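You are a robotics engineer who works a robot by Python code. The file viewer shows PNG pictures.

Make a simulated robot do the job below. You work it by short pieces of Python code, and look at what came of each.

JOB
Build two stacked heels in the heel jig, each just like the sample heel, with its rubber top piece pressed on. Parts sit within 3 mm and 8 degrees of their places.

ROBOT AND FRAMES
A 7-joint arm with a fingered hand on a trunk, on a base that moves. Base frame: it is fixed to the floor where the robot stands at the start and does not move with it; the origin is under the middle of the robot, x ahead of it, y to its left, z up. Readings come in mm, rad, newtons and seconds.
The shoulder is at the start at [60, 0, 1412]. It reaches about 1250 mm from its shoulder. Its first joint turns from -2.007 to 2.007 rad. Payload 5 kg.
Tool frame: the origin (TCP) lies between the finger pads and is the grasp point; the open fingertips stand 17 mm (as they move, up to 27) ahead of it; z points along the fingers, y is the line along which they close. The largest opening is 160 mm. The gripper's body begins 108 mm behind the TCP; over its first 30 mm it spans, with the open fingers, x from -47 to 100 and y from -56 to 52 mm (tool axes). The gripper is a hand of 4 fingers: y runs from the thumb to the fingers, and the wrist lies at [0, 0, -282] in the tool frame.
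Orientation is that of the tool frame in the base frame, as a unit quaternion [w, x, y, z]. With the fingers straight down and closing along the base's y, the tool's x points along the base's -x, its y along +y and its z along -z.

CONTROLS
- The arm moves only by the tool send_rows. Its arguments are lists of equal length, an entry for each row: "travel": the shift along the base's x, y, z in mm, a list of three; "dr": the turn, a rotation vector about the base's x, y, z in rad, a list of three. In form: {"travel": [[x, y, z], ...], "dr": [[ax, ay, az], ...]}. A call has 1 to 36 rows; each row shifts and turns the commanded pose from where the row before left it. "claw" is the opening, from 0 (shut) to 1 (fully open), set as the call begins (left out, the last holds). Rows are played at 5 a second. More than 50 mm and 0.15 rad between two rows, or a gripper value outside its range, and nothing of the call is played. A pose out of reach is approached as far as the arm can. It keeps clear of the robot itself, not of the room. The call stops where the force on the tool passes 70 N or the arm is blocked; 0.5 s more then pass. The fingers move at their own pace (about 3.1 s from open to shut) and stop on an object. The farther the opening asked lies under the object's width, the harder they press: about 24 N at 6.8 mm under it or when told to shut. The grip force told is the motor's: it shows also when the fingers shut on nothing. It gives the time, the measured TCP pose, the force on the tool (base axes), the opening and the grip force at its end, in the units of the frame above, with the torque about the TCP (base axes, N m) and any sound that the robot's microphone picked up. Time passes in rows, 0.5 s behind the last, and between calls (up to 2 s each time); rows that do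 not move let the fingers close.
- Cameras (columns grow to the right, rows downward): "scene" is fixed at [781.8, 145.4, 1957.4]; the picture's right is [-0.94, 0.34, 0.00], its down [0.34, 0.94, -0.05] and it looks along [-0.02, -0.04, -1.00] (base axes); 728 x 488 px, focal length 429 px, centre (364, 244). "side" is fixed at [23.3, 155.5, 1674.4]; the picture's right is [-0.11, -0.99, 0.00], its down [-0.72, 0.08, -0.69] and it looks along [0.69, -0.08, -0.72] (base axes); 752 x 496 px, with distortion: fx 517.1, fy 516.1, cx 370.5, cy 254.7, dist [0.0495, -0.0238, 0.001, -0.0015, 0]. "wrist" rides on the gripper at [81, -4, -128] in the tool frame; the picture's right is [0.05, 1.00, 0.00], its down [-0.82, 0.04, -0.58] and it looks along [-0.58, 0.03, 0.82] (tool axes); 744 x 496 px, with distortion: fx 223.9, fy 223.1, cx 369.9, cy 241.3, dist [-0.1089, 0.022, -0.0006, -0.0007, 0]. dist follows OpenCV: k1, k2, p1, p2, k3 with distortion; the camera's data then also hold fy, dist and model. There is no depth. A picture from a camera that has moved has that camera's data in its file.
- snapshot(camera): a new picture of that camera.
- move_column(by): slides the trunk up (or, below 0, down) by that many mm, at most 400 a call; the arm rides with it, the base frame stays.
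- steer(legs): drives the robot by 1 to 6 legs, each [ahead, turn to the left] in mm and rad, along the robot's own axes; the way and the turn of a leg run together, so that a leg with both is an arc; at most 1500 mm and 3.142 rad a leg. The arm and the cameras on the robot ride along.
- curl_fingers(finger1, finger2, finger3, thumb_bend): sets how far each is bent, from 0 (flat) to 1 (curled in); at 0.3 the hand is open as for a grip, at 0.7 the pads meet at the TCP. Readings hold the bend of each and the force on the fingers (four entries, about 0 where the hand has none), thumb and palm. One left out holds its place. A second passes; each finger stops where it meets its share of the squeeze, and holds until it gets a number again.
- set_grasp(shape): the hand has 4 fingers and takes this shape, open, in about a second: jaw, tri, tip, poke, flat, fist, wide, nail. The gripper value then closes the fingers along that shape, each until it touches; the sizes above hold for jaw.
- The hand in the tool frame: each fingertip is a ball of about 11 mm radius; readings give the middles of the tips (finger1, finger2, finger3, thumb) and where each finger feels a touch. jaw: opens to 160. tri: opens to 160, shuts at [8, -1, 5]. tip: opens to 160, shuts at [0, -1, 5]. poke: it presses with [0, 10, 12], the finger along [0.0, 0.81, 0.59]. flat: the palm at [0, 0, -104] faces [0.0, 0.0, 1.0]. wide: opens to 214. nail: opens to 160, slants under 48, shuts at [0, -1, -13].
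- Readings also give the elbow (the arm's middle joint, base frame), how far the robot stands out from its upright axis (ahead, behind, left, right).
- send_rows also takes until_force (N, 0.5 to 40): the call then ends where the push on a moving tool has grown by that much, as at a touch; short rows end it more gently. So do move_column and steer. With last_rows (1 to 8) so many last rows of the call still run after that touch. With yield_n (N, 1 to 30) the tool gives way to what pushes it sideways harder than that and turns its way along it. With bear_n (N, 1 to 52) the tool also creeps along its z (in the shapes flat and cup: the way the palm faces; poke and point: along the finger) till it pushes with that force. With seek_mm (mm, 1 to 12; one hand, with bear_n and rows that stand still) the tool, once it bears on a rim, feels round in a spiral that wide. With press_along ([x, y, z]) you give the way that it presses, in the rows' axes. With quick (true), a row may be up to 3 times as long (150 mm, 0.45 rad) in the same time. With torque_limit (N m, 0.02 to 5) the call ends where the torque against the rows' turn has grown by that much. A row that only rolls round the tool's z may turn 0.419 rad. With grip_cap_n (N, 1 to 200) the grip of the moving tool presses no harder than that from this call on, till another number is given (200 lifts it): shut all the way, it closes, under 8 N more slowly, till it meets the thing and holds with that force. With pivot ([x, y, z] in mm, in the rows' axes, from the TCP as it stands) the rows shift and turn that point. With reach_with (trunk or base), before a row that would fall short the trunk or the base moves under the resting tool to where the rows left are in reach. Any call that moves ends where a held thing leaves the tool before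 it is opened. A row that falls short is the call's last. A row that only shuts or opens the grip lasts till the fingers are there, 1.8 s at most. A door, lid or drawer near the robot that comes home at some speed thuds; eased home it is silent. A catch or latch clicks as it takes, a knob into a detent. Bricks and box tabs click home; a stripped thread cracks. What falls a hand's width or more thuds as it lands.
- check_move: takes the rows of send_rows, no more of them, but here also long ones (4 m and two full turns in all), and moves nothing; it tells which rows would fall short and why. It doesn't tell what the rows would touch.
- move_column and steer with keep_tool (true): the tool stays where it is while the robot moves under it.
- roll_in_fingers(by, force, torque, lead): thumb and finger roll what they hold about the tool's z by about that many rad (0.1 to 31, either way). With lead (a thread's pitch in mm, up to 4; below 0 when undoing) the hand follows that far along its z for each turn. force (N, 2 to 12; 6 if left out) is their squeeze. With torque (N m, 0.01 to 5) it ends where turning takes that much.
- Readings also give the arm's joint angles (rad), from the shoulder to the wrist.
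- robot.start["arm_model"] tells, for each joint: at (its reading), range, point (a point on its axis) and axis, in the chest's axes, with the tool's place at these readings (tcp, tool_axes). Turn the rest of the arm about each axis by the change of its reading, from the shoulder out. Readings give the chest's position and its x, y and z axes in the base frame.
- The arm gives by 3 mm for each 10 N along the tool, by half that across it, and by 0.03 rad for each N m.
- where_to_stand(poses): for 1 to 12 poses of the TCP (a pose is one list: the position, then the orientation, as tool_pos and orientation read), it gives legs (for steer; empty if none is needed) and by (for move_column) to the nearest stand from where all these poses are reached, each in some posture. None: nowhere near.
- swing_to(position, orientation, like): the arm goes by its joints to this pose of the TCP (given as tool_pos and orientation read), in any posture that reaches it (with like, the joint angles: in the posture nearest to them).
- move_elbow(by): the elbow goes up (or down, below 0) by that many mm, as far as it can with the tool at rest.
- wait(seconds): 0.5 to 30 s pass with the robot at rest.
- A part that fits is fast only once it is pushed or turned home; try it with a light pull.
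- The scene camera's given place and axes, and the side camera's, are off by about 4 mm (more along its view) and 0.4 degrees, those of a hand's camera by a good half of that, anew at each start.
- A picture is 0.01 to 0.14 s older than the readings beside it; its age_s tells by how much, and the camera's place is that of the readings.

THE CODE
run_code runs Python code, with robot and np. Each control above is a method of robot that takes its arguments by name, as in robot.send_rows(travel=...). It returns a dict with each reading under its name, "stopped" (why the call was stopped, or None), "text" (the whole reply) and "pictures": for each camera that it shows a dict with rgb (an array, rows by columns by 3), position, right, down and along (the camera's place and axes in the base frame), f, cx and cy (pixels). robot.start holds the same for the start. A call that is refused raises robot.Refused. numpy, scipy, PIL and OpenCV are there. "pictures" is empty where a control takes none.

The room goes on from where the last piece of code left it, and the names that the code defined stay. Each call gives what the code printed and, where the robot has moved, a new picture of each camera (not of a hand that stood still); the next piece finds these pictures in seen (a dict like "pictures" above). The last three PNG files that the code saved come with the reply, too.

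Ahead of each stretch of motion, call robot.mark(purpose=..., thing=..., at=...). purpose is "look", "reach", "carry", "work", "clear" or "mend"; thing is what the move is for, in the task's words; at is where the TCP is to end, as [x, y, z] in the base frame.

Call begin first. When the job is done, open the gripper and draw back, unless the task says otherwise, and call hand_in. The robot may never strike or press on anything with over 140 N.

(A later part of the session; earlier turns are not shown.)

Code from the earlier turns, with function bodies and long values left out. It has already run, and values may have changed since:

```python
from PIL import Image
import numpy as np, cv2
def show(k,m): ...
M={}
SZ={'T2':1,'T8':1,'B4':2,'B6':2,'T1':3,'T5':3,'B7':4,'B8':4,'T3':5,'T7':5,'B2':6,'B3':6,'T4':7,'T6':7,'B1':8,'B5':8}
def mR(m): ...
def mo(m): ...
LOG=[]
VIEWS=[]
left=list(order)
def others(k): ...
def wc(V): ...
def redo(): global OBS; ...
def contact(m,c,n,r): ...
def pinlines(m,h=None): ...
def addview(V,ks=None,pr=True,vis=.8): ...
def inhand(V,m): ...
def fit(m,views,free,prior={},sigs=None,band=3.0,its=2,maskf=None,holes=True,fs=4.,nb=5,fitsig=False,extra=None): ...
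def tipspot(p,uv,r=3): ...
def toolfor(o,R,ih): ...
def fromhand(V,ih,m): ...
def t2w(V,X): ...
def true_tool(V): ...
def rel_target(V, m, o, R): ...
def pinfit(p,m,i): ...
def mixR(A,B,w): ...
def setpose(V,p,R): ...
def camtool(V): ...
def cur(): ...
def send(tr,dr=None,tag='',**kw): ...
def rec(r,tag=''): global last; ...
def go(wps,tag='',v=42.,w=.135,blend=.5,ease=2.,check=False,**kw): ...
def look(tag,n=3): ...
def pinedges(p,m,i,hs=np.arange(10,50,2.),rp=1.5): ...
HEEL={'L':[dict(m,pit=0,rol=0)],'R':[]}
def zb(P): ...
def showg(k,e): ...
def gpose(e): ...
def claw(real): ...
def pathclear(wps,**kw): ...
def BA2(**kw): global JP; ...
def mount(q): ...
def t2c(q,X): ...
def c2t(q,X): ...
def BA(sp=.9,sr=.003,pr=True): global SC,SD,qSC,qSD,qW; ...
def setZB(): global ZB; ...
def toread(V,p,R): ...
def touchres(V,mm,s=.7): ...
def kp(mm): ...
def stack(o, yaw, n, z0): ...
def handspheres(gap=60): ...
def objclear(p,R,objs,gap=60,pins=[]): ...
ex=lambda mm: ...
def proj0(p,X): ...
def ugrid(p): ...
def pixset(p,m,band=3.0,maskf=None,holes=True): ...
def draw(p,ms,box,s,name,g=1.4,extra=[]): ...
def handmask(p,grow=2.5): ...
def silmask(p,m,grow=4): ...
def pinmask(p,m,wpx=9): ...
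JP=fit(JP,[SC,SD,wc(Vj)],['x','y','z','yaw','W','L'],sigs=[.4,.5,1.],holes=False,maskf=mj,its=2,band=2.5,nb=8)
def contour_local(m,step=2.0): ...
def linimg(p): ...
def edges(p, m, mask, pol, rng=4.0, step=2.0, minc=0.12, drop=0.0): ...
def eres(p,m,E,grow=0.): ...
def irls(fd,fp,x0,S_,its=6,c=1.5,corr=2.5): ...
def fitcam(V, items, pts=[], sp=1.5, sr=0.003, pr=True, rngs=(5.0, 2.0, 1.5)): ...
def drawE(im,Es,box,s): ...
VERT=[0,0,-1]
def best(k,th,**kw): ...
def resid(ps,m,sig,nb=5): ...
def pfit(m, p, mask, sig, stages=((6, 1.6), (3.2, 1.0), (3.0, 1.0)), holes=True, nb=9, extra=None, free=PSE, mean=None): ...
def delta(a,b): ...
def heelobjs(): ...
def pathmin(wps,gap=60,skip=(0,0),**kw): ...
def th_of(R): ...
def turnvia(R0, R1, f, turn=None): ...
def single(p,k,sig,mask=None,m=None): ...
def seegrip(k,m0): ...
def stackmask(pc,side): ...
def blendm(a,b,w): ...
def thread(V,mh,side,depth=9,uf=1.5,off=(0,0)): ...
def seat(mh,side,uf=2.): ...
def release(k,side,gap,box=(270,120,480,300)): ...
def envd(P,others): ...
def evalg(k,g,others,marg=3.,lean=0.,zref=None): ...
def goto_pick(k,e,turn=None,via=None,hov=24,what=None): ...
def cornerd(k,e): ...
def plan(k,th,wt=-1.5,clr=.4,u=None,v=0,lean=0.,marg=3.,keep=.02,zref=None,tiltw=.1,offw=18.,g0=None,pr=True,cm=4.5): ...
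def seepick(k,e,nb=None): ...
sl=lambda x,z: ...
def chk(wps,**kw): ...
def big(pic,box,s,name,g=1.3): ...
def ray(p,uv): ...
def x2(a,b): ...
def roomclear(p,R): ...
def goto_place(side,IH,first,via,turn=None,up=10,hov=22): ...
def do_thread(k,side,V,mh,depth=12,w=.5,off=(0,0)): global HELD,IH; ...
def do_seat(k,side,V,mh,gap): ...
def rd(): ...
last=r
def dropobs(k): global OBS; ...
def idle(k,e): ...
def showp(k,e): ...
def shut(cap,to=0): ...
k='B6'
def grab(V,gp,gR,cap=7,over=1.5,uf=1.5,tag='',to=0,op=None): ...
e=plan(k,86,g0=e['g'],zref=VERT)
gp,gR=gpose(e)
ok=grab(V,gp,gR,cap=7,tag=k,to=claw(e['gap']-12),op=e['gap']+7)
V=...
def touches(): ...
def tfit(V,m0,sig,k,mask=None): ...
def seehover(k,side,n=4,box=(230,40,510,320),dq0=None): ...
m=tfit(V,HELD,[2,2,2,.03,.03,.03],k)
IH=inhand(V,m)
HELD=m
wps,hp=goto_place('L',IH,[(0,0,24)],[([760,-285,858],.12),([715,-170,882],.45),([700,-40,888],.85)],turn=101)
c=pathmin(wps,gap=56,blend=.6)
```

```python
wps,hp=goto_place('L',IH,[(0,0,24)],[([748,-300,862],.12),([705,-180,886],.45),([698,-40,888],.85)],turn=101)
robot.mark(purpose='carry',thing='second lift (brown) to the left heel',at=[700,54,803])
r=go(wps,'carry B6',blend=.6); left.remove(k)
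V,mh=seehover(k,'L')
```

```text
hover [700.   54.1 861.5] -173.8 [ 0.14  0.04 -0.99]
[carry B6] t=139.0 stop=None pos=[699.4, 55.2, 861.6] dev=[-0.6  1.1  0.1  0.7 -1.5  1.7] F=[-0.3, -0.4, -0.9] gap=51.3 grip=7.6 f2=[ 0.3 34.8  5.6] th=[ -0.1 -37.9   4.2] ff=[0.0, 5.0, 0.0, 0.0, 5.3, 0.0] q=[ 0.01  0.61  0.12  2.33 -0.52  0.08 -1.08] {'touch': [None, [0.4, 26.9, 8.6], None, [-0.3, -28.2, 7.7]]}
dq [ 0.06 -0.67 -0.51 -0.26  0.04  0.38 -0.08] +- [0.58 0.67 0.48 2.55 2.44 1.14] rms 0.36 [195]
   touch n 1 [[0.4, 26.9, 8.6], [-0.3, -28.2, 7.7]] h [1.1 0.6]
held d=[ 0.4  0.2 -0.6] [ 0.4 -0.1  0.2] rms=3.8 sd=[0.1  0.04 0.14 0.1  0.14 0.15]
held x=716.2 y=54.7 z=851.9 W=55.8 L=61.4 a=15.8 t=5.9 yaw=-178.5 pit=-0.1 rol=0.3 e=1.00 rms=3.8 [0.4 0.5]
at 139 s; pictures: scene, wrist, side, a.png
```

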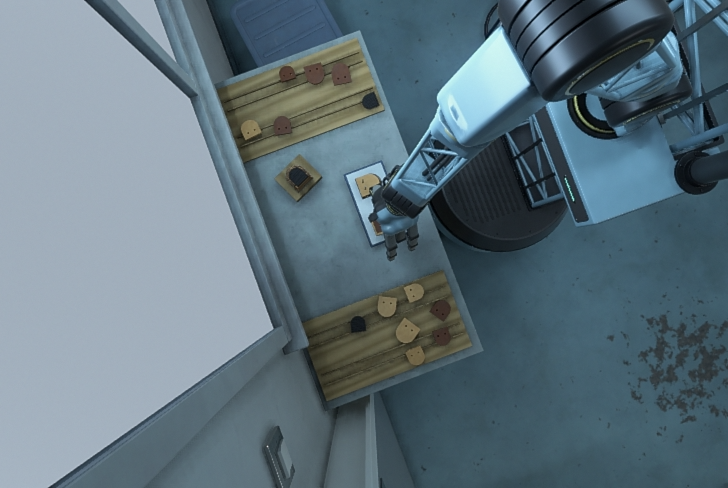

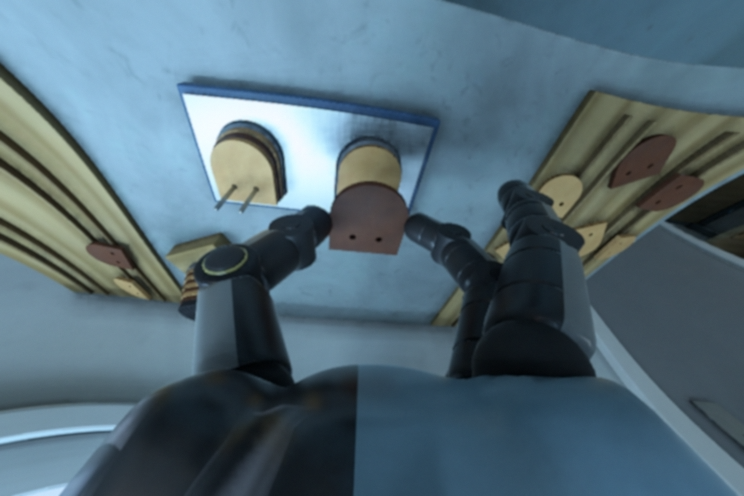

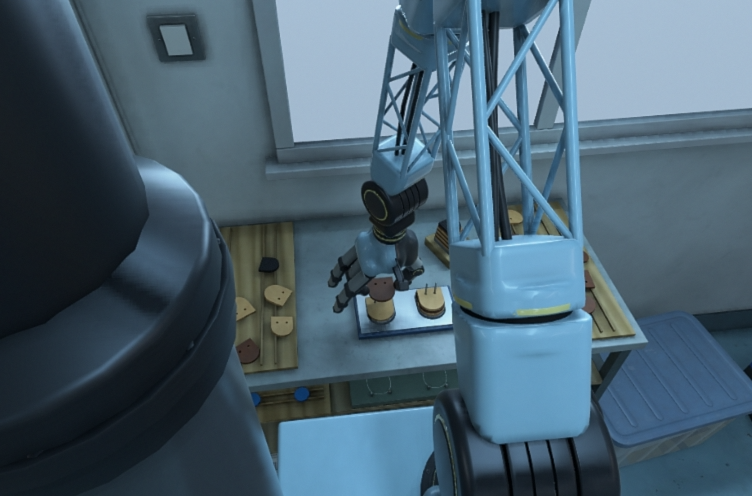

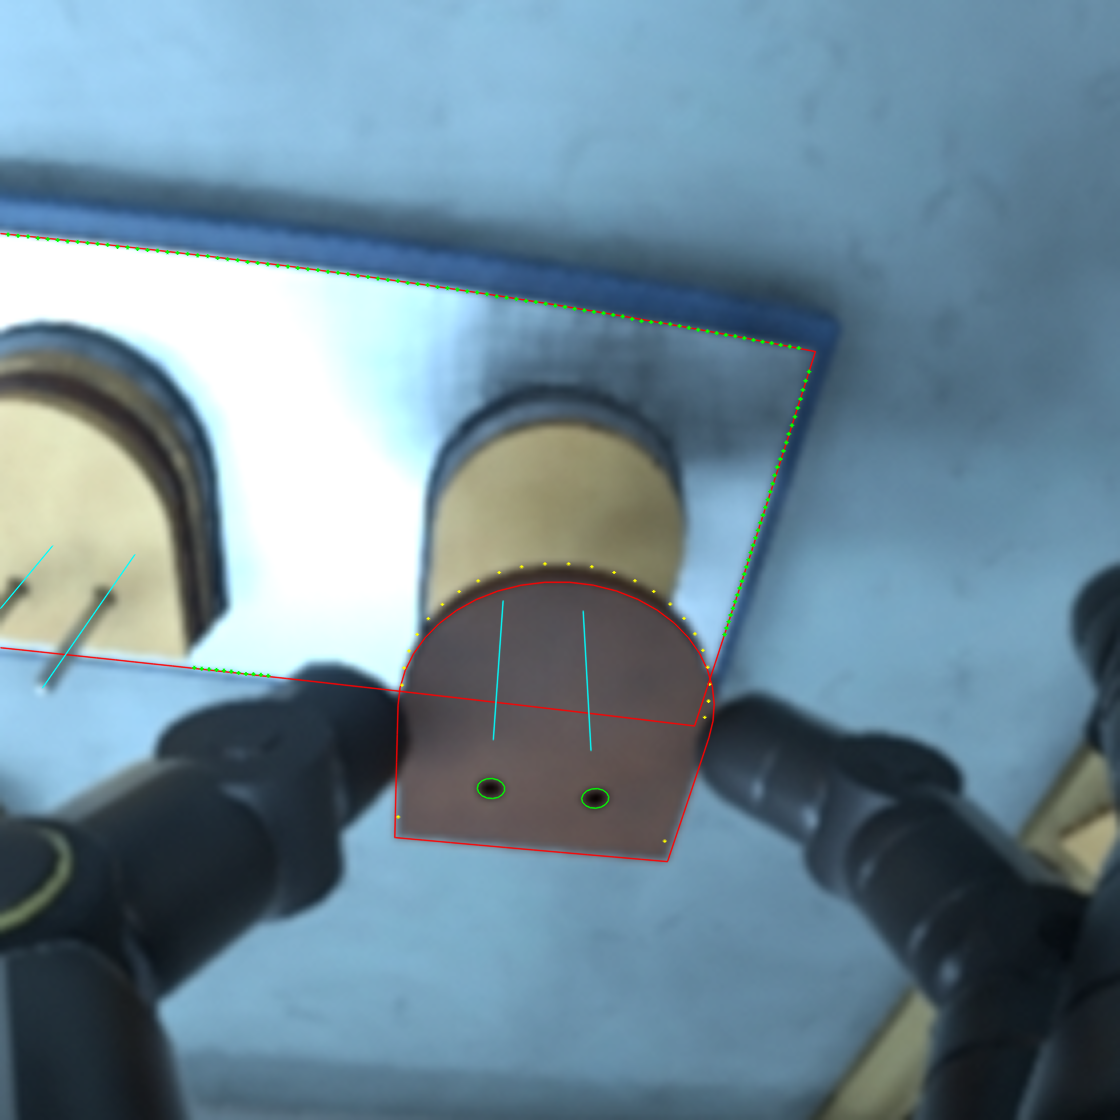

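```python
V,mh,r=do_thread(k,'L',V,mh,w=.3)
```

```text
use x=716.0 y=54.5 z=852.4 W=55.8 L=61.4 a=15.8 t=5.9 yaw=-178.8 pit=-0.0 rol=0.1 e=1.00 rms=1.7 [0.4 0.5]
   corr [ 0.6  0.  -7.3] [ 0.1 -0.  -0.2]
[thread] t=141.1 stop=None pos=[701.8, 55.1, 837.7] dev=[ 2.   0.3 -1.9  1.1  1.1  4.5] F=[-0.3, 0.8, -0.1] gap=51.2 grip=7.1 f2=[ 0.3 34.8  5.6] th=[ -0.1 -37.9   4.2] ff=[0.0, 5.2, 0.0, 0.0, 5.3, 0.1] q=[-0.03  0.66  0.08  2.31 -0.53  0.03 -1.07] {'touch': [None, [0.8, 28.1, 9.0], None, [0.2, -28.6, 7.3]]}
   bottom is 12.6 below the pin tips
dq [ 0.84 -1.3  -0.25 -1.09  0.15  1.12  0.07] +- [0.52 0.64 0.45 2.55 2.54 0.85] rms 0.39 [165]
   touch n 2 [[0.6, 27.5, 8.8], [-0.0, -28.4, 7.5]] h [0.3 0.3]
held d=[-0.2  0.3  0.5] [ 0.7  1.3 -0.1] rms=3.6 sd=[0.09 0.04 0.14 0.11 0.19 0.17]
held x=718.1 y=54.0 z=830.5 W=55.8 L=61.4 a=15.8 t=5.9 yaw=-178.2 pit=1.2 rol=-0.1 e=1.00 rms=3.6 [0.4 0.5]
at 141 s; pictures: scene, wrist, side, a.png
```

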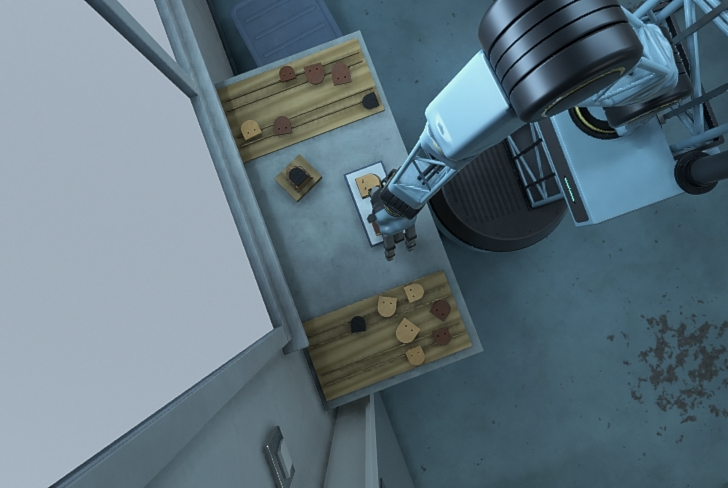

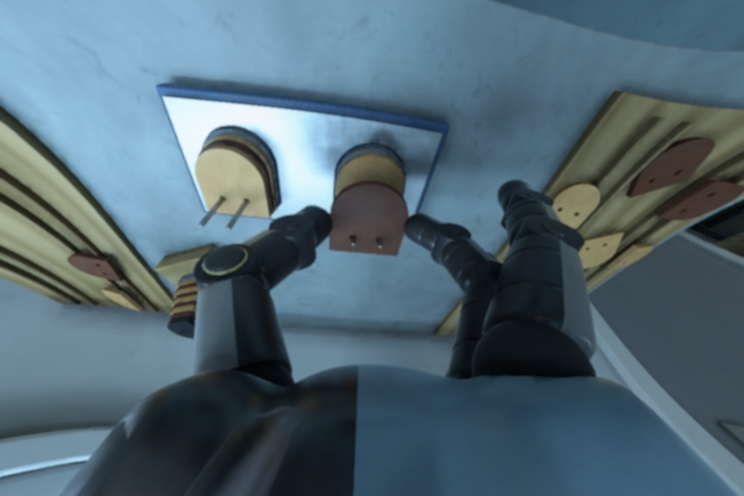

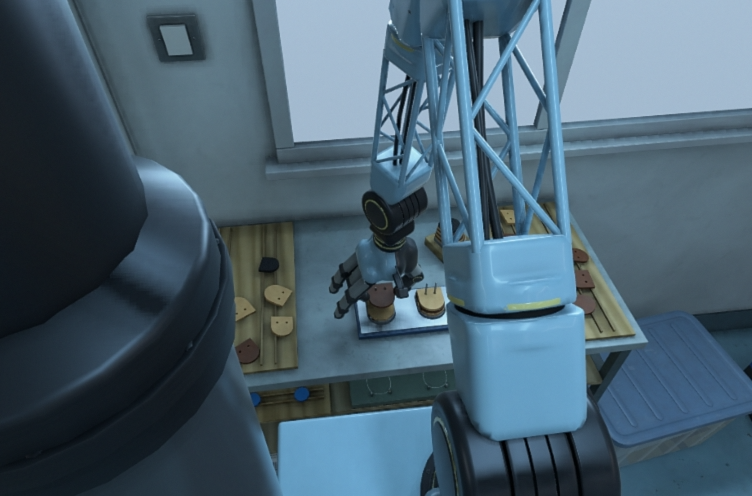

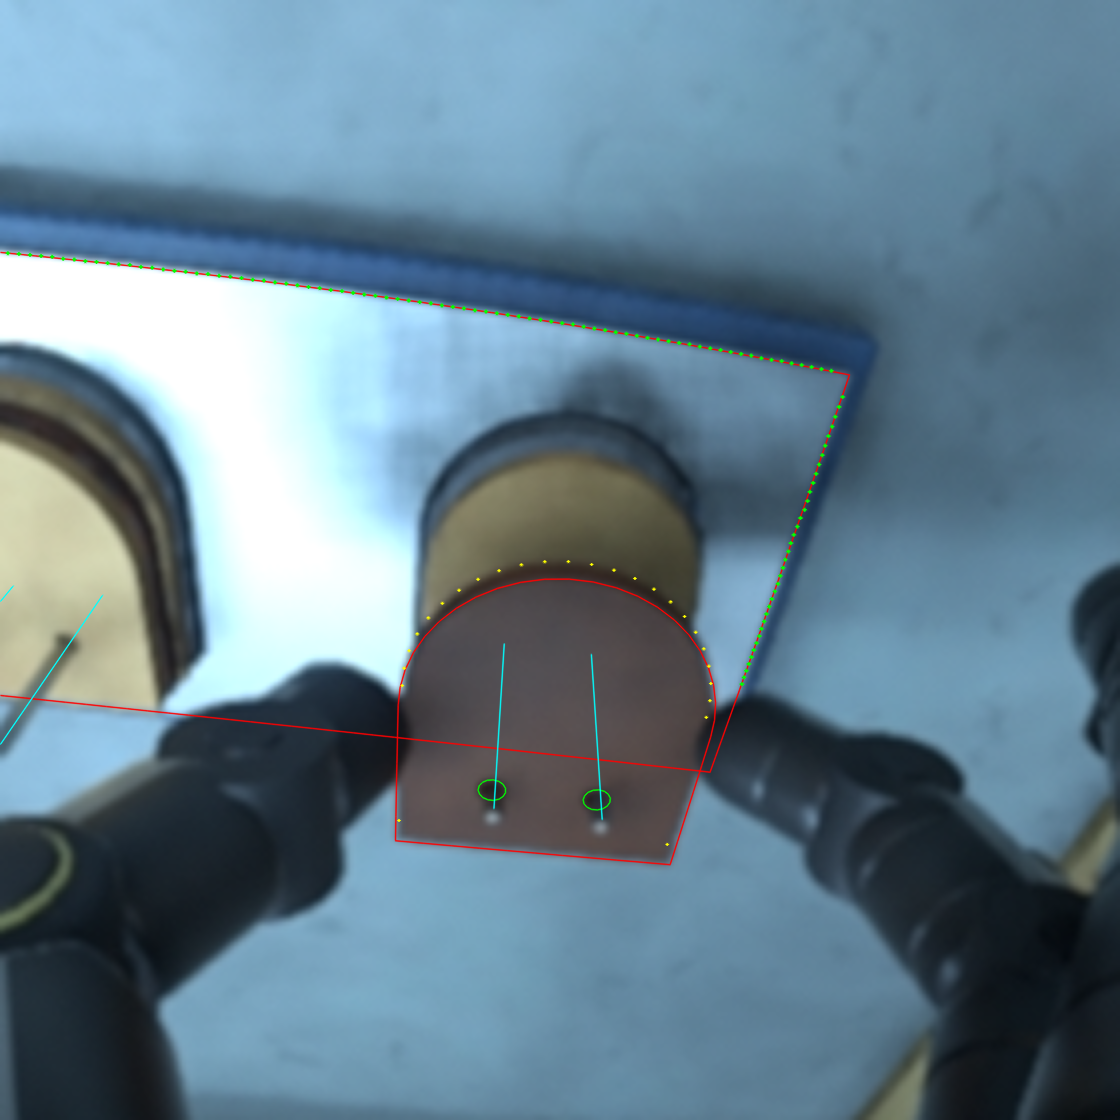

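```python
out=do_seat(k,'L',V,mh,68)
```

```text
[seat] t=143.7 stop=stopped in row 10: the force on the tool changed by as much  pos=[700.7, 54.2, 804.6] dev=[-0.1 -0.4 -0.   1.1  0.6  2.5] F=[-1.1, -0.2, 1.6] gap=50.9 grip=7.0 f2=[ 0.3 34.8  5.6] th=[ -0.1 -37.9   4.2] ff=[0.1, 5.7, 0.0, 0.1, 5.5, 0.0] q=[-0.08  0.73  0.01  2.3  -0.53 -0.04 -1.06] {'touch': [None, [0.9, 28.6, 9.4], None, [0.1, -28.5, 7.5]]}
   1.1 over the seat
[open] t=145.2 stop=None pos=[700.9, 54.3, 804.1] dev=[ 0.1 -0.2 -0.5  0.7 -1.6  3.7] F=[0.2, 0.1, 0.2] gap=64.3 grip=0.1 f2=[ 0.3 41.9  6.2] th=[ -0.2 -43.8   3.4] ff=[0.0, 0.0, 0.0, 0.1, 0.1, 0.1] q=[-0.09  0.74  0.01  2.3  -0.53 -0.04 -1.06] {'mean force': [-0.18, -0.08, 0.57]}
dq [ 0.63 -1.31 -0.24  0.49 -0.54 -0.55 -0.05] +- [0.42 0.55 0.34 2.39 2.29 0.92] rms 0.61 [165]
placed d=[-0.4 -1.   2.2] [-0.5  2.6  1. ] rms=5.0 sd=[0.16 0.05 0.24 0.17 0.19 0.27]
at 145 s; pictures: scene, wrist, side, a.png
```

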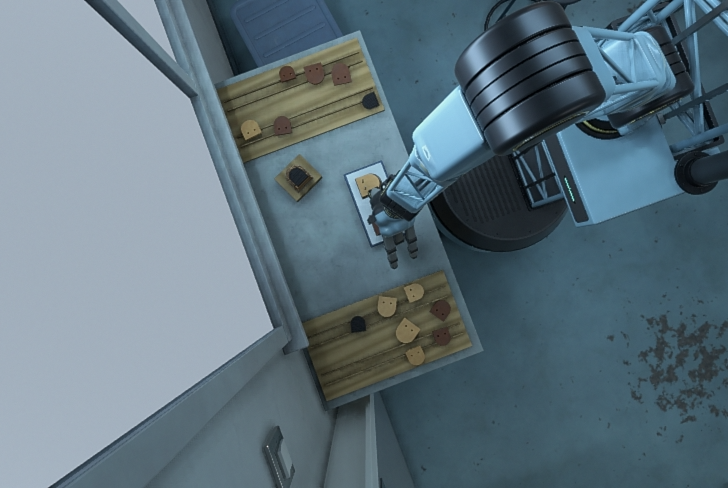

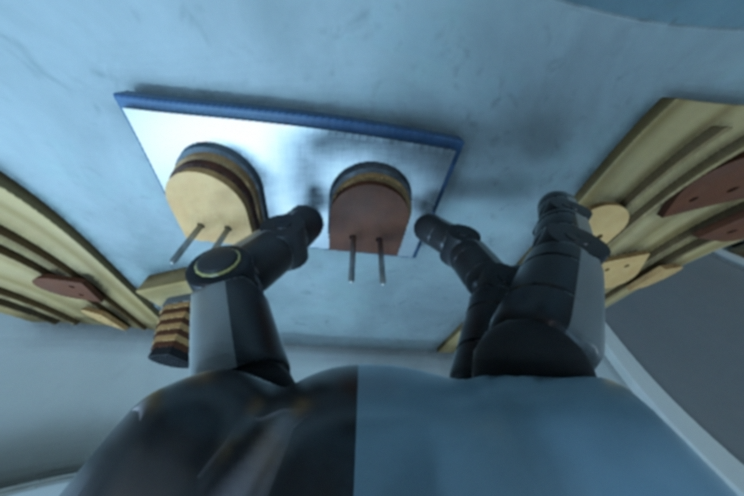

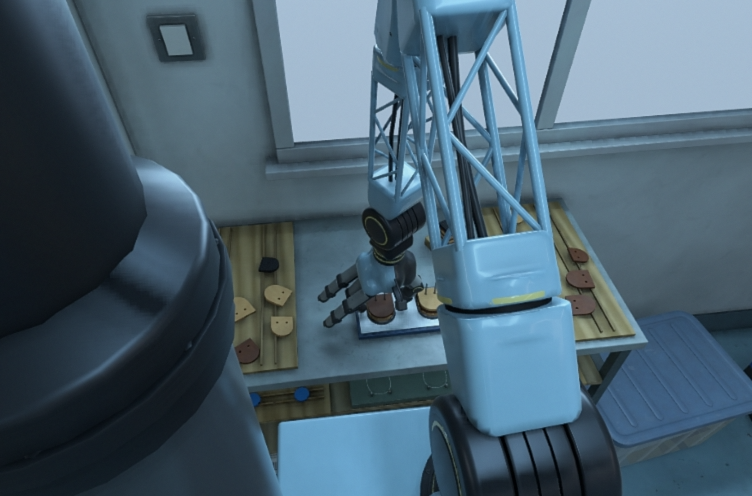

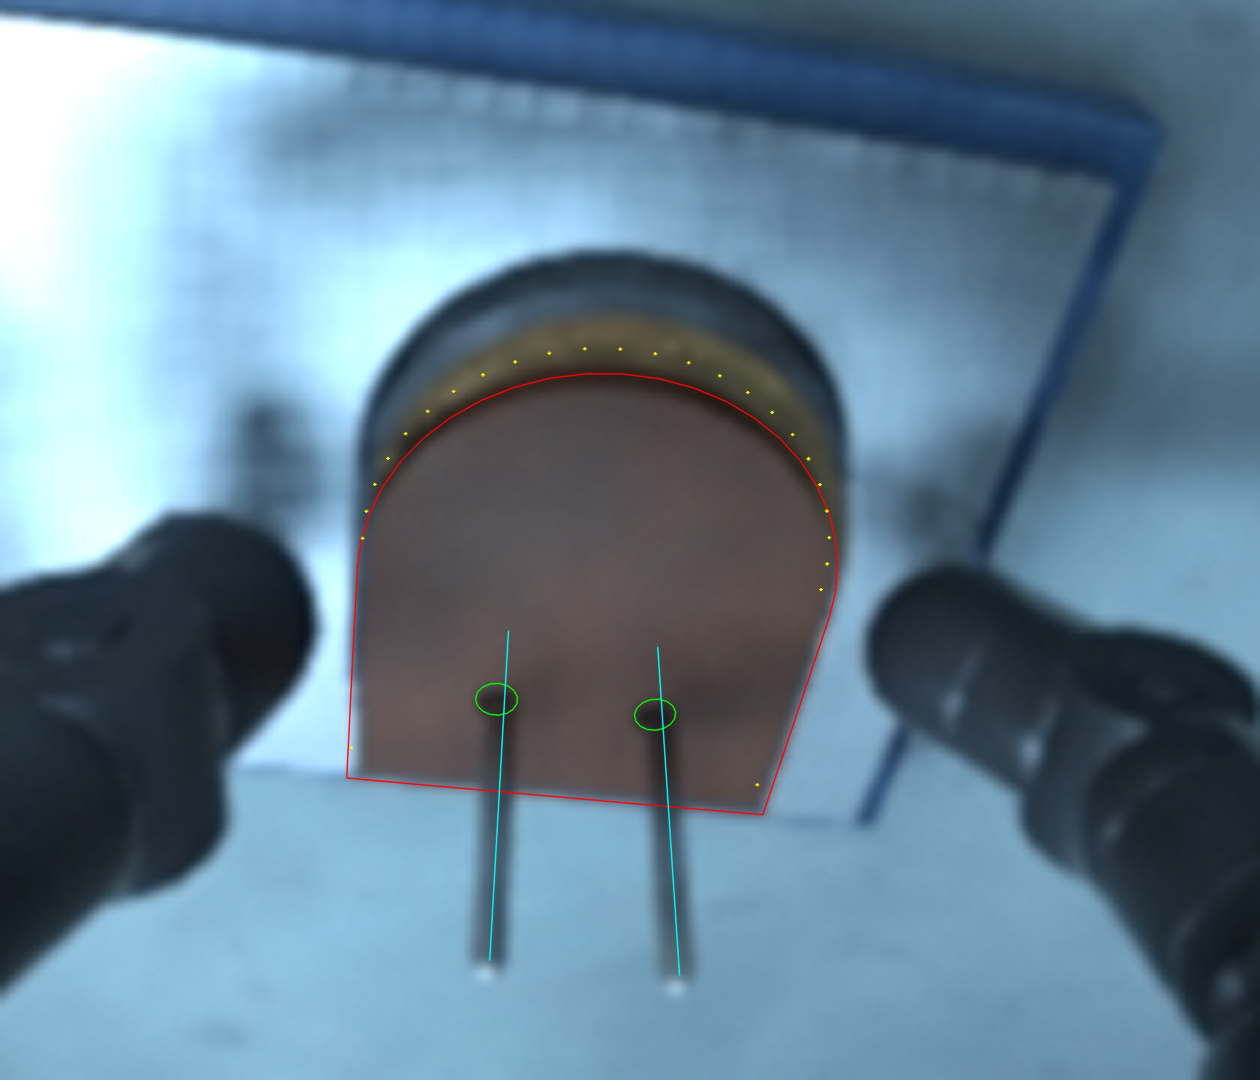

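```python
HEEL['L'][0]['y']=54.3
k='T5'; show(k,M[k]); res=[]
for th in (34,64,90,124,150,214,244,270,304):
    es=[plan(k,th,pr=False,zref=VERT,u=u,v=v,cm=3.5) for u,v in((4,0),(14,5),(20,8))]
    e=min(es,key=lambda e:e['cost']); res.append(e); showp(k,e)
```

```text
T5 x=734.0 y=352.8 z=778.0 W=53.5 L=58.7 a=15.8 t=5.9 yaw=34.1 pit=-3.9 rol=5.1 e=1.00 rms=3.4 [0.4 0.5]
T5 cost 23.5 th 37 jig 184 uvw [21.6  0.4  4.4] dir [-87.   2.] ang [32. 23.] w [4.7 3.8] off 9 gap 50.7 {'board': -0.1, 'rail': 0.2, 'T4': 0.6} {}
      idle {'T3': -9.7, 'RubL': -6.5, 'rail': -5.2, 'board': 0.0} tcp [751.8 364.4 788.8] z [-0.03  0.04 -1.  ]
T5 cost 21.3 th 87 jig 234 uvw [-2.  16.7  2.5] dir [-37.   0.] ang [12. 18.] w [1.8 3.2] off 4 gap 67.6 {'board': -0.1} {}
      idle {'RubL': -1.1, 'rail': -2.2, 'board': 3.3} tcp [740.4 364.2 787. ] z [ 0.01 -0.   -1.  ]
T5 cost 18.9 th 108 jig 255 uvw [-3.7 12.7  3. ] dir [-16.  -2.] ang [14. 32.] w [-0.   4.6] off 8 gap 60.9 {'board': -0.1, 'rail': 0.4} {}
      idle {'rail': -1.6, 'board': 3.3} tcp [741.6 366.6 786.9] z [ 0.01  0.   -1.  ]
T5 cost 18.2 th 110 jig 257 uvw [14.9  6.1  2.4] dir [-15.  -2.] ang [12. 32.] w [-0.1  4.7] off 7 gap 60.2 {'board': -0.1, 'rail': 0.3} {}
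      idle {'rail': -1.1, 'board': 3.2} tcp [742.3 365.7 786.9] z [ 0.01  0.   -1.  ]
T5 cost 22.2 th 112 jig 259 uvw [13.   7.5  4. ] dir [-12.  -0.] ang [22. 32.] w [2.7 5. ] off 8 gap 58.9 {'board': -0.1, 'rail': 0.3} {}
      idle {'rail': 4.9} tcp [741.6 366.2 788.5] z [ 0.04  0.01 -1.  ]
T5 cost 22.7 th -123 jig 23 uvw [24.6  5.6  4.2] dir [112.   0.] ang [31. 31.] w [3.3 4.8] off 11 gap 49.2 {'board': -0.0, 'rail': 0.2} {}
      idle {'B1': -1.0} tcp [752.5 369.8 789.2] z [-0.05  0.03 -1.  ]
T5 cost 20.6 th -89 jig 58 uvw [-1.6 17.9  2.6] dir [146.   1.] ang [12. 17.] w [1.9 2.6] off 7 gap 67.3 {'board': -0.0} {}
      idle {'B2': -1.4, 'B1': -8.4, 'rail': -1.1, 'board': 3.3} tcp [739.5 366.6 787. ] z [-0.01 -0.   -1.  ]
T5 cost 14.9 th -71 jig 76 uvw [3.7 7.7 3.1] dir [164.   3.] ang [29. 12.] w [3.5 1.5] off 6 gap 60.4 {'board': -0.1, 'rail': 0.6} {}
      idle {'B2': -1.0, 'rail': -2.2, 'board': 3.3} tcp [742.2 364.1 786.9] z [-0.01 -0.   -1.  ]
T5 cost 14.6 th -69 jig 78 uvw [3.5 5.5 3.3] dir [167.   3.] ang [28. 10.] w [3.7 1.4] off 4 gap 59.4 {'board': -0.1, 'rail': 0.4} {}
      idle {'B2': -1.0, 'rail': -0.7, 'board': 3.2} tcp [743.3 362.7 786.9] z [-0.01 -0.   -1.  ]
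at 145 s; pictures: none, as the robot has not moved
```

```python
e=plan(k,89,zref=VERT,g0=res[1]['g'],cm=0); m=M[k]
loc=lambda P:((P-mo(M[k]))@mR(M[k])).round(1)
print(loc(e['p1']),loc(e['p2']))
for dv in(-2,-1,1,2):
    g=e['g'].copy(); g[0]+=-np.sin(g[3])*dv; g[1]+=np.cos(g[3])*dv; e2=evalg(k,g,others(k),zref=VERT); print(dv,np.round(e2['ang']),loc(e2['p1']),loc(e2['p2']),round(e2['gap'],1))
wps,gp=goto_pick(k,e,turn=-97,via=[([712,170,880],.35),([730,300,872],.8)]); chk(wps); c=pathmin(wps,gap=70,blend=.8); print(c.round().T)
```

```text
T5 cost 8.0 th 88 jig 235 uvw [-1.2 16.6  2.5] dir [-37.   0.] ang [11. 18.] w [1.7 3.2] off 5 gap 67.6 {'board': -0.1} {}
      idle {'RubL': 0.3, 'rail': -2.5, 'board': 3.2} tcp [740.4 364.8 786.9] z [ 0.01 -0.   -1.  ]
[ 38.9 -14.2  -0. ] [-15.8  26.8   0. ]
-2 [11. 20.] [ 38.  -15.4   0. ] [-15.8  26.8   0. ] 67.6
-1 [11. 18.] [ 38.5 -14.8   0. ] [-15.8  26.8   0. ] 67.7
1 [12. 20.] [ 39.2 -13.5  -0. ] [-15.8  26.8   0. ] 67.4
2 [12. 23.] [ 39.6 -12.9   0. ] [-15.8  26.8   0. ] 67.1
rows 18 sample 161.0 heels [ 10.  14.  27.  23. 256. 273. 266. 262.] 18.0 room 110.0
18 every row is in reach
fingertips at the last pose, as now bent (base frame): [[864.0, 390.0, 823.0], [783.0, 363.0, 805.0], [862.0, 330.0, 824.0], [697.0, 367.0, 806.0]]
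rows 18 sample 162.0 heels [  7.  12.  24.  21. 257. 273. 266. 262.] 18.0 room 110.0
[[162. 163. 168. 182. 204. 227. 252. 277. 301. 324. 348. 373. 394. 403. 411. 419. 423. 423. 422.]
 [  7.  12.  24.  21.  18.  24.  40.  63.  84. 106. 129. 154. 179. 203. 229. 257. 273. 266. 262.]
 [233. 233. 234. 235. 223. 204. 185. 168. 153. 140. 130. 122. 116. 113. 114. 117. 111. 110. 110.]]
at 145 s; pictures: scene, wrist, side
```

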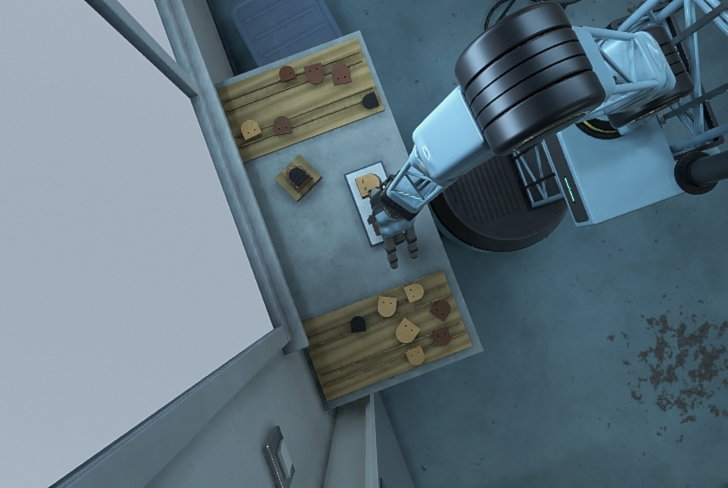

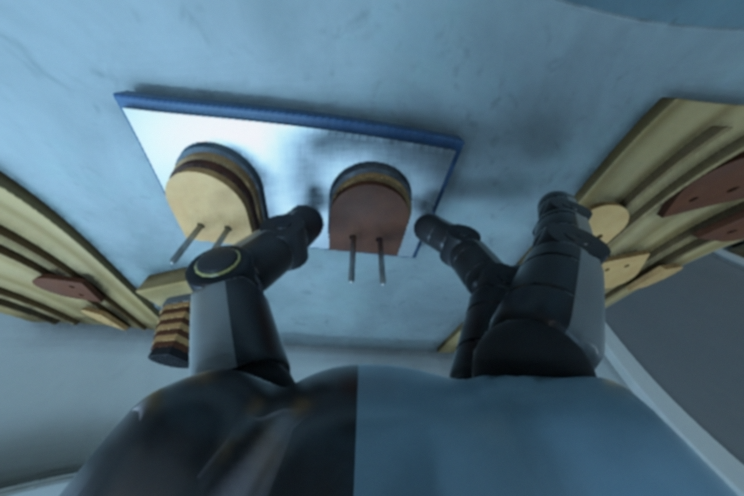

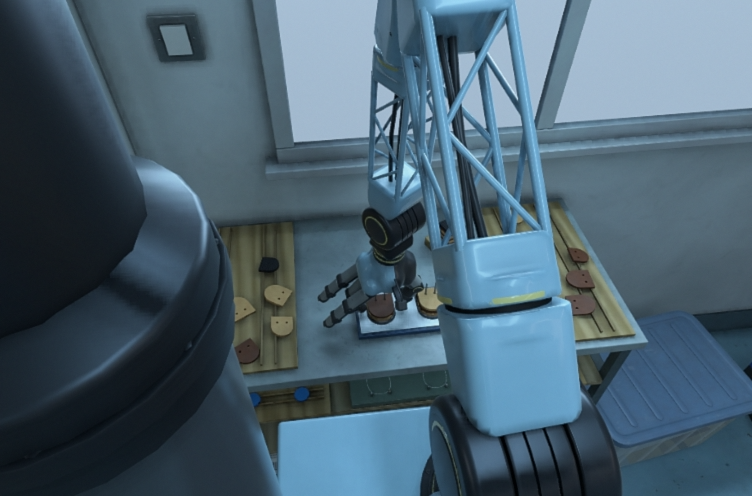

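```python
robot.mark(purpose='reach',thing='third lift (tan) for the left heel',at=gp.round().tolist())
r=go(wps,'to T5',blend=.8,claw=claw(e['gap']+7.5))
V=seepick(k,e); e=plan(k,89,g0=e['g'],zref=VERT,cm=0); print(loc(e['p1']),loc(e['p2'])); show(k,M[k])
```

```text
[to T5] t=150.0 stop=None pos=[740.4, 366.4, 811.7] dev=[ 0.1  1.6  0.8 -1.3  1.1 -2.9] F=[0.1, -0.2, 0.5] gap=70.2 grip=0.0 f2=[ 0.3 44.6  7. ] th=[ -0.1 -48.6   3.6] ff=[0.0, 0.0, 0.1, 0.1, 0.1, 0.1] q=[-0.75  0.87 -0.2   1.82  0.33  0.48  0.38] {}
T5 d=[-1.   1.1 -0.1] [0.1 0.8 0. ] rms=2.3 sd=[0.03 0.15 0.29 0.13 0.24 0.2 ]
jig shift [-0.04  0.13 -0.01]
dq [ 0.72 -0.97  0.3  -0.24 -0.68 -3.07] mount [ 0.42  0.92 -0.88]
ZB 768.7 B2 774.6
T5 cost 6.8 th 91 jig 238 uvw [ 0.3 16.7  2.2] dir [-34.   0.] ang [13. 16.] w [1.5 2.9] off 7 gap 67.3 {'board': -0.0} {}
      idle {'rail': -1.1, 'board': 3.3} tcp [739.9 366.7 787. ] z [ 0.01  0.   -1.  ]
[ 40.3 -11.5   0. ] [-15.8  26.8  -0. ]
T5 x=733.7 y=352.9 z=778.2 W=53.5 L=58.7 a=15.8 t=5.9 yaw=34.0 pit=-3.4 rol=5.0 e=1.00 rms=3.4 [0.4 0.5]
at 150 s; pictures: scene, wrist, side, a.png
```

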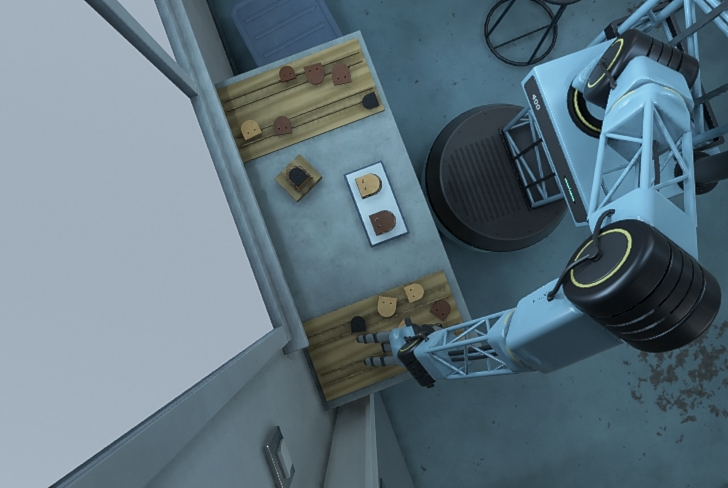

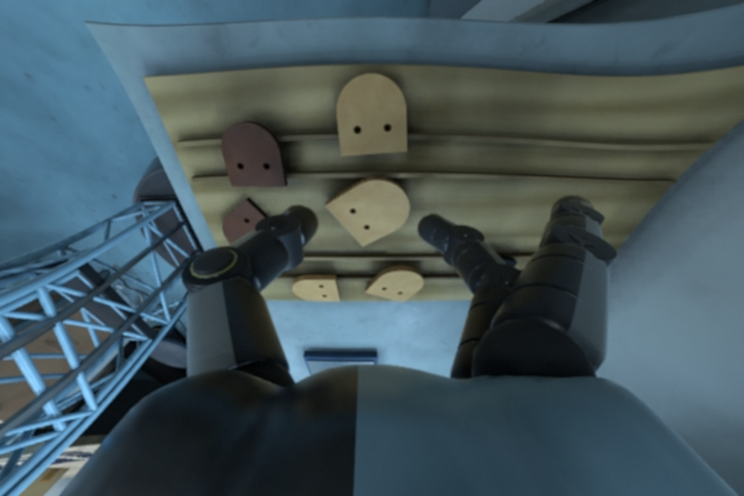

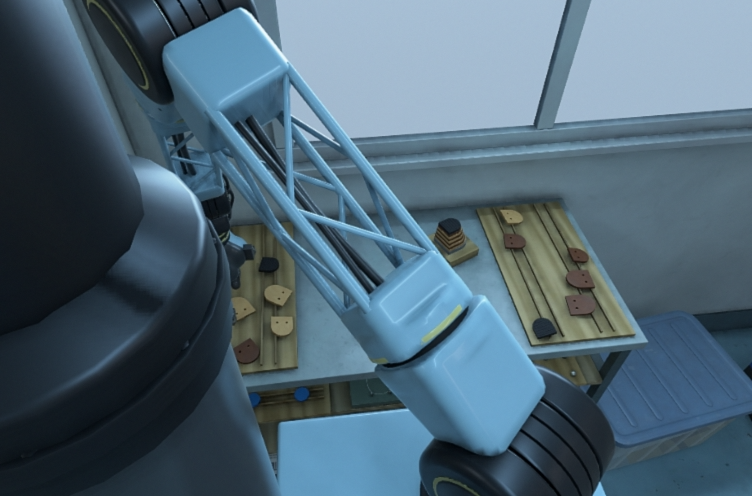

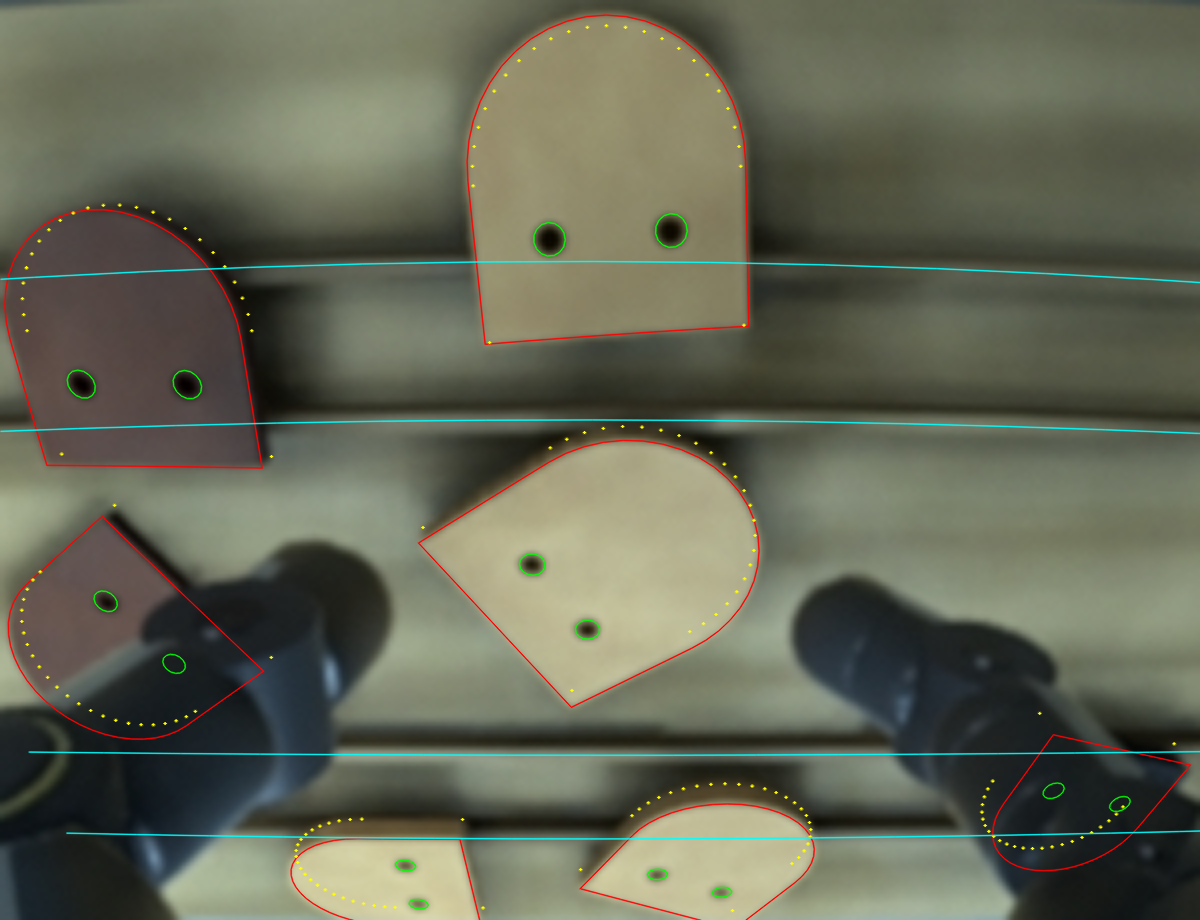

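```python
def regard(k,tag='near'):
    # a closer look: take the part's fit as the camera's offset
    dq=VIEWS[-1]['dq'].copy(); V=look(k+'_'+tag,3); V['dq']=dq; pc=wc(V)
    m=pfit(M[k],pc,handmask(V),[2,2,.4,.01,.005,.005],holes=k in SZ); print('   ',k,delta(m,M[k]))
    V['dq']=dq+np.r_[mo(M[k])-mo(m),0,0,0]; return V
def grab2(k,V,e,cap=7,over=1.5,uf=1.5,to=0,op=None,h=8):
    gp,gR=gpose(e); tp,tR=toread(V,gp,gR); kw={} if op is None or abs(op-4-last['finger_gap'])<3 else dict(claw=claw(op))
    go([(tp+tR[:,2]*-h,tR)],'near '+k,v=7,ease=.3,blend=.2,**kw)
    V=regard(k); tp,tR=toread(V,gp,gR); print('    corr',(tp-cur()[0]).round(1))
    go([(tp+tR[:,2]*-3.5,tR),(tp+[0,0,-over],tR)],'down '+k,v=4,ease=.2,blend=.1,until_force=uf)
    z=cur()[0][2]-tp[2]; print('   stopped %.1f mm over the plan'%z)
    if z>2.5: return False
    shut(cap,to); return True
ok=grab2(k,V,e,cap=6)
if ok: V,HELD,IH=seegrip(k,M[k])
```

```text
[near T5] t=151.2 stop=None pos=[740.3, 366.5, 794.5] dev=[ 1.  -1.2 -0.2  2.6 -1.  -3.5] F=[-0.8, 0.8, 0.6] gap=70.2 grip=0.1 f2=[ 0.3 44.6  7. ] th=[ -0.1 -48.6   3.6] ff=[0.0, 0.0, 0.0, 0.1, 0.1, 0.1] q=[-0.73  0.9  -0.17  1.82  0.31  0.45  0.33] {}
    T5 d=[-0.1  1.2  0.3] [-0.3  0.6  0.1] rms=2.3 sd=[0.03 0.12 0.2  0.12 0.16 0.14]
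    corr [-0.4  1.2 -7.6]
[down T5] t=152.6 stop=stopped in row 3: the force on the tool changed by as much a pos=[738.2, 367.4, 787.9] dev=[-1.  -1.5  0.1  4.  -2.4 -5. ] F=[-0.6, -0.7, 2.3] gap=70.0 grip=0.1 f2=[ 0.3 44.6  7. ] th=[ -0.1 -48.6   3.6] ff=[0.0, 2.3, 0.0, 0.0, 0.1, 0.0] q=[-0.73  0.91 -0.17  1.81  0.32  0.44  0.33] {'touch': [None, [-2.5, 45.8, 18.2], None, None]}
   stopped 0.9 mm over the plan
[close] t=154.2 stop=None pos=[738.4, 367.5, 787.7] dev=[-0.5 -0.9 -0.2  2.8 -1.7 -3.5] F=[0.0, -0.5, 2.9] gap=63.4 grip=5.7 f2=[ 0.6 42.8  5.2] th=[  0.  -44.2   4.8] ff=[0.1, 7.0, 0.0, 0.0, 5.9, 0.0] q=[-0.73  0.91 -0.17  1.81  0.32  0.44  0.33] {'mean force': [-0.03, -0.21, 1.73], 'touch': [None, [-1.4, 36.1, 11.0], None, [0.0, -36.1, 9.1]]}
   idle [[30.0, 103.0, 1.0], [-30.0, 101.0, 1.0]]
   touch angles [30, 26]
T5 d=[-0.4  0.   1.3] [-0.7  0.9  0.5] rms=2.8 sd=[0.03 0.17 0.26 0.14 0.21 0.17]
   in hand [-13.28  -6.11   8.13] touch in part [array([ 41.8, -13.3,  -3.1]), array([-18. ,  27.3,  -3. ])]
at 154 s; pictures: scene, wrist, side, a.png
```

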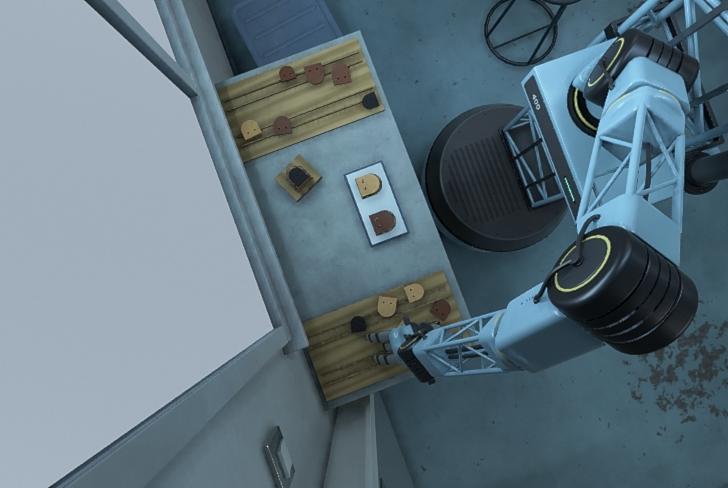

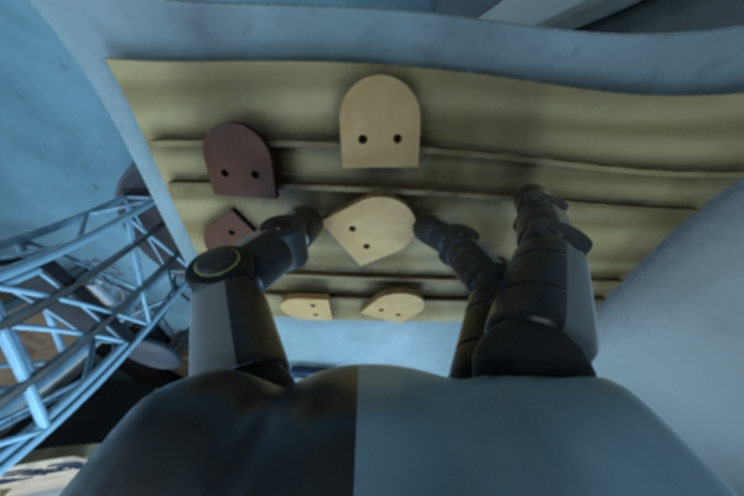

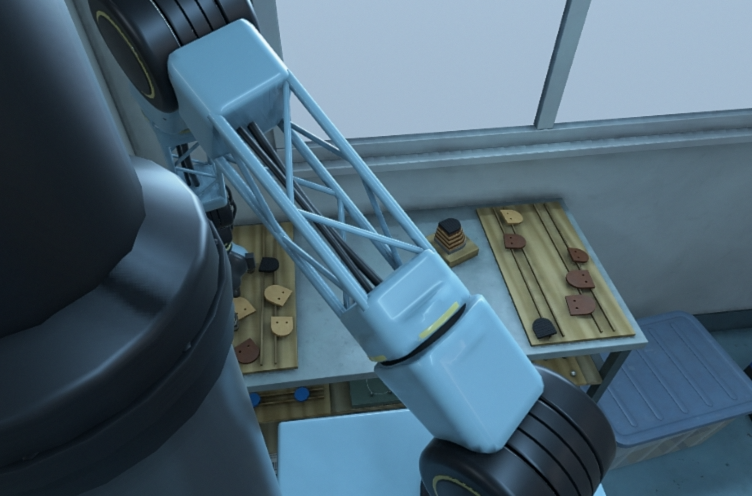

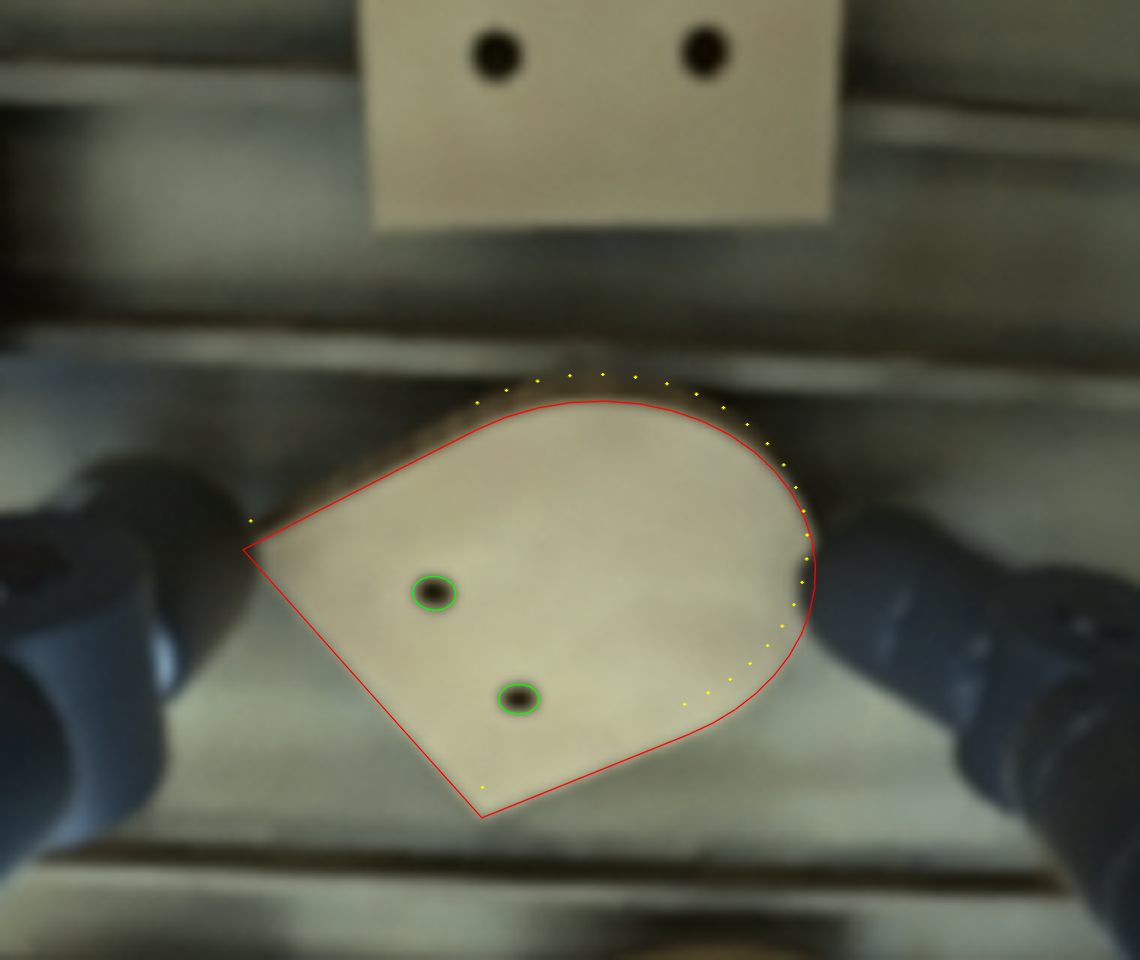

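```python
def liftcheck(k,dp=(0,0,18),box=(280,130,470,290)):
    global HELD,IH
    p,R=cur(); r=go([(p+np.array(dp,float),R)],'lift '+k,v=10,ease=.5)
    dq=VIEWS[-1]['dq'].copy(); V=look(k+'_up',3); V['dq']=dq; m0=fromhand(V,IH,HELD)
    m=tfit(V,m0,[1.5,1.5,1.,.03,.05,.05],k); print(delta(m,m0)); draw(wc(V),[m],box,5,'a.png',1.3); HELD=m; IH=inhand(V,m); print('  in hand',IH[0]); return V
robot.mark(purpose='carry',thing='third lift (tan) to the left heel',at=[702,47,809])
V=liftcheck(k)
```

```text
[lift T5] t=155.3 stop=None pos=[739.6, 368.6, 804.7] dev=[ 1.   0.2 -1.   1.4 -1.3 -1.7] F=[-1.0, -0.6, -1.6] gap=63.3 grip=6.4 f2=[ 0.6 42.8  5.2] th=[  0.  -44.2   4.8] ff=[0.1, 4.8, 0.0, 0.0, 4.8, 0.1] q=[-0.74  0.88 -0.18  1.82  0.31  0.46  0.34] {'touch': [None, [-1.9, 34.5, 7.8], None, [-0.1, -33.6, 7.2]]}
   touch n 1 [[-1.9, 34.5, 7.8], [-0.1, -33.6, 7.2]] h [ 0.2 -0.9]
d=[ 0.   0.1 -0.3] [ 0.3 -0.6  0.8] rms=3.7 sd=[0.03 0.13 0.22 0.13 0.18 0.15]
  in hand [-13.17  -6.07   8.43]
at 155 s; pictures: scene, wrist, side, a.png
```

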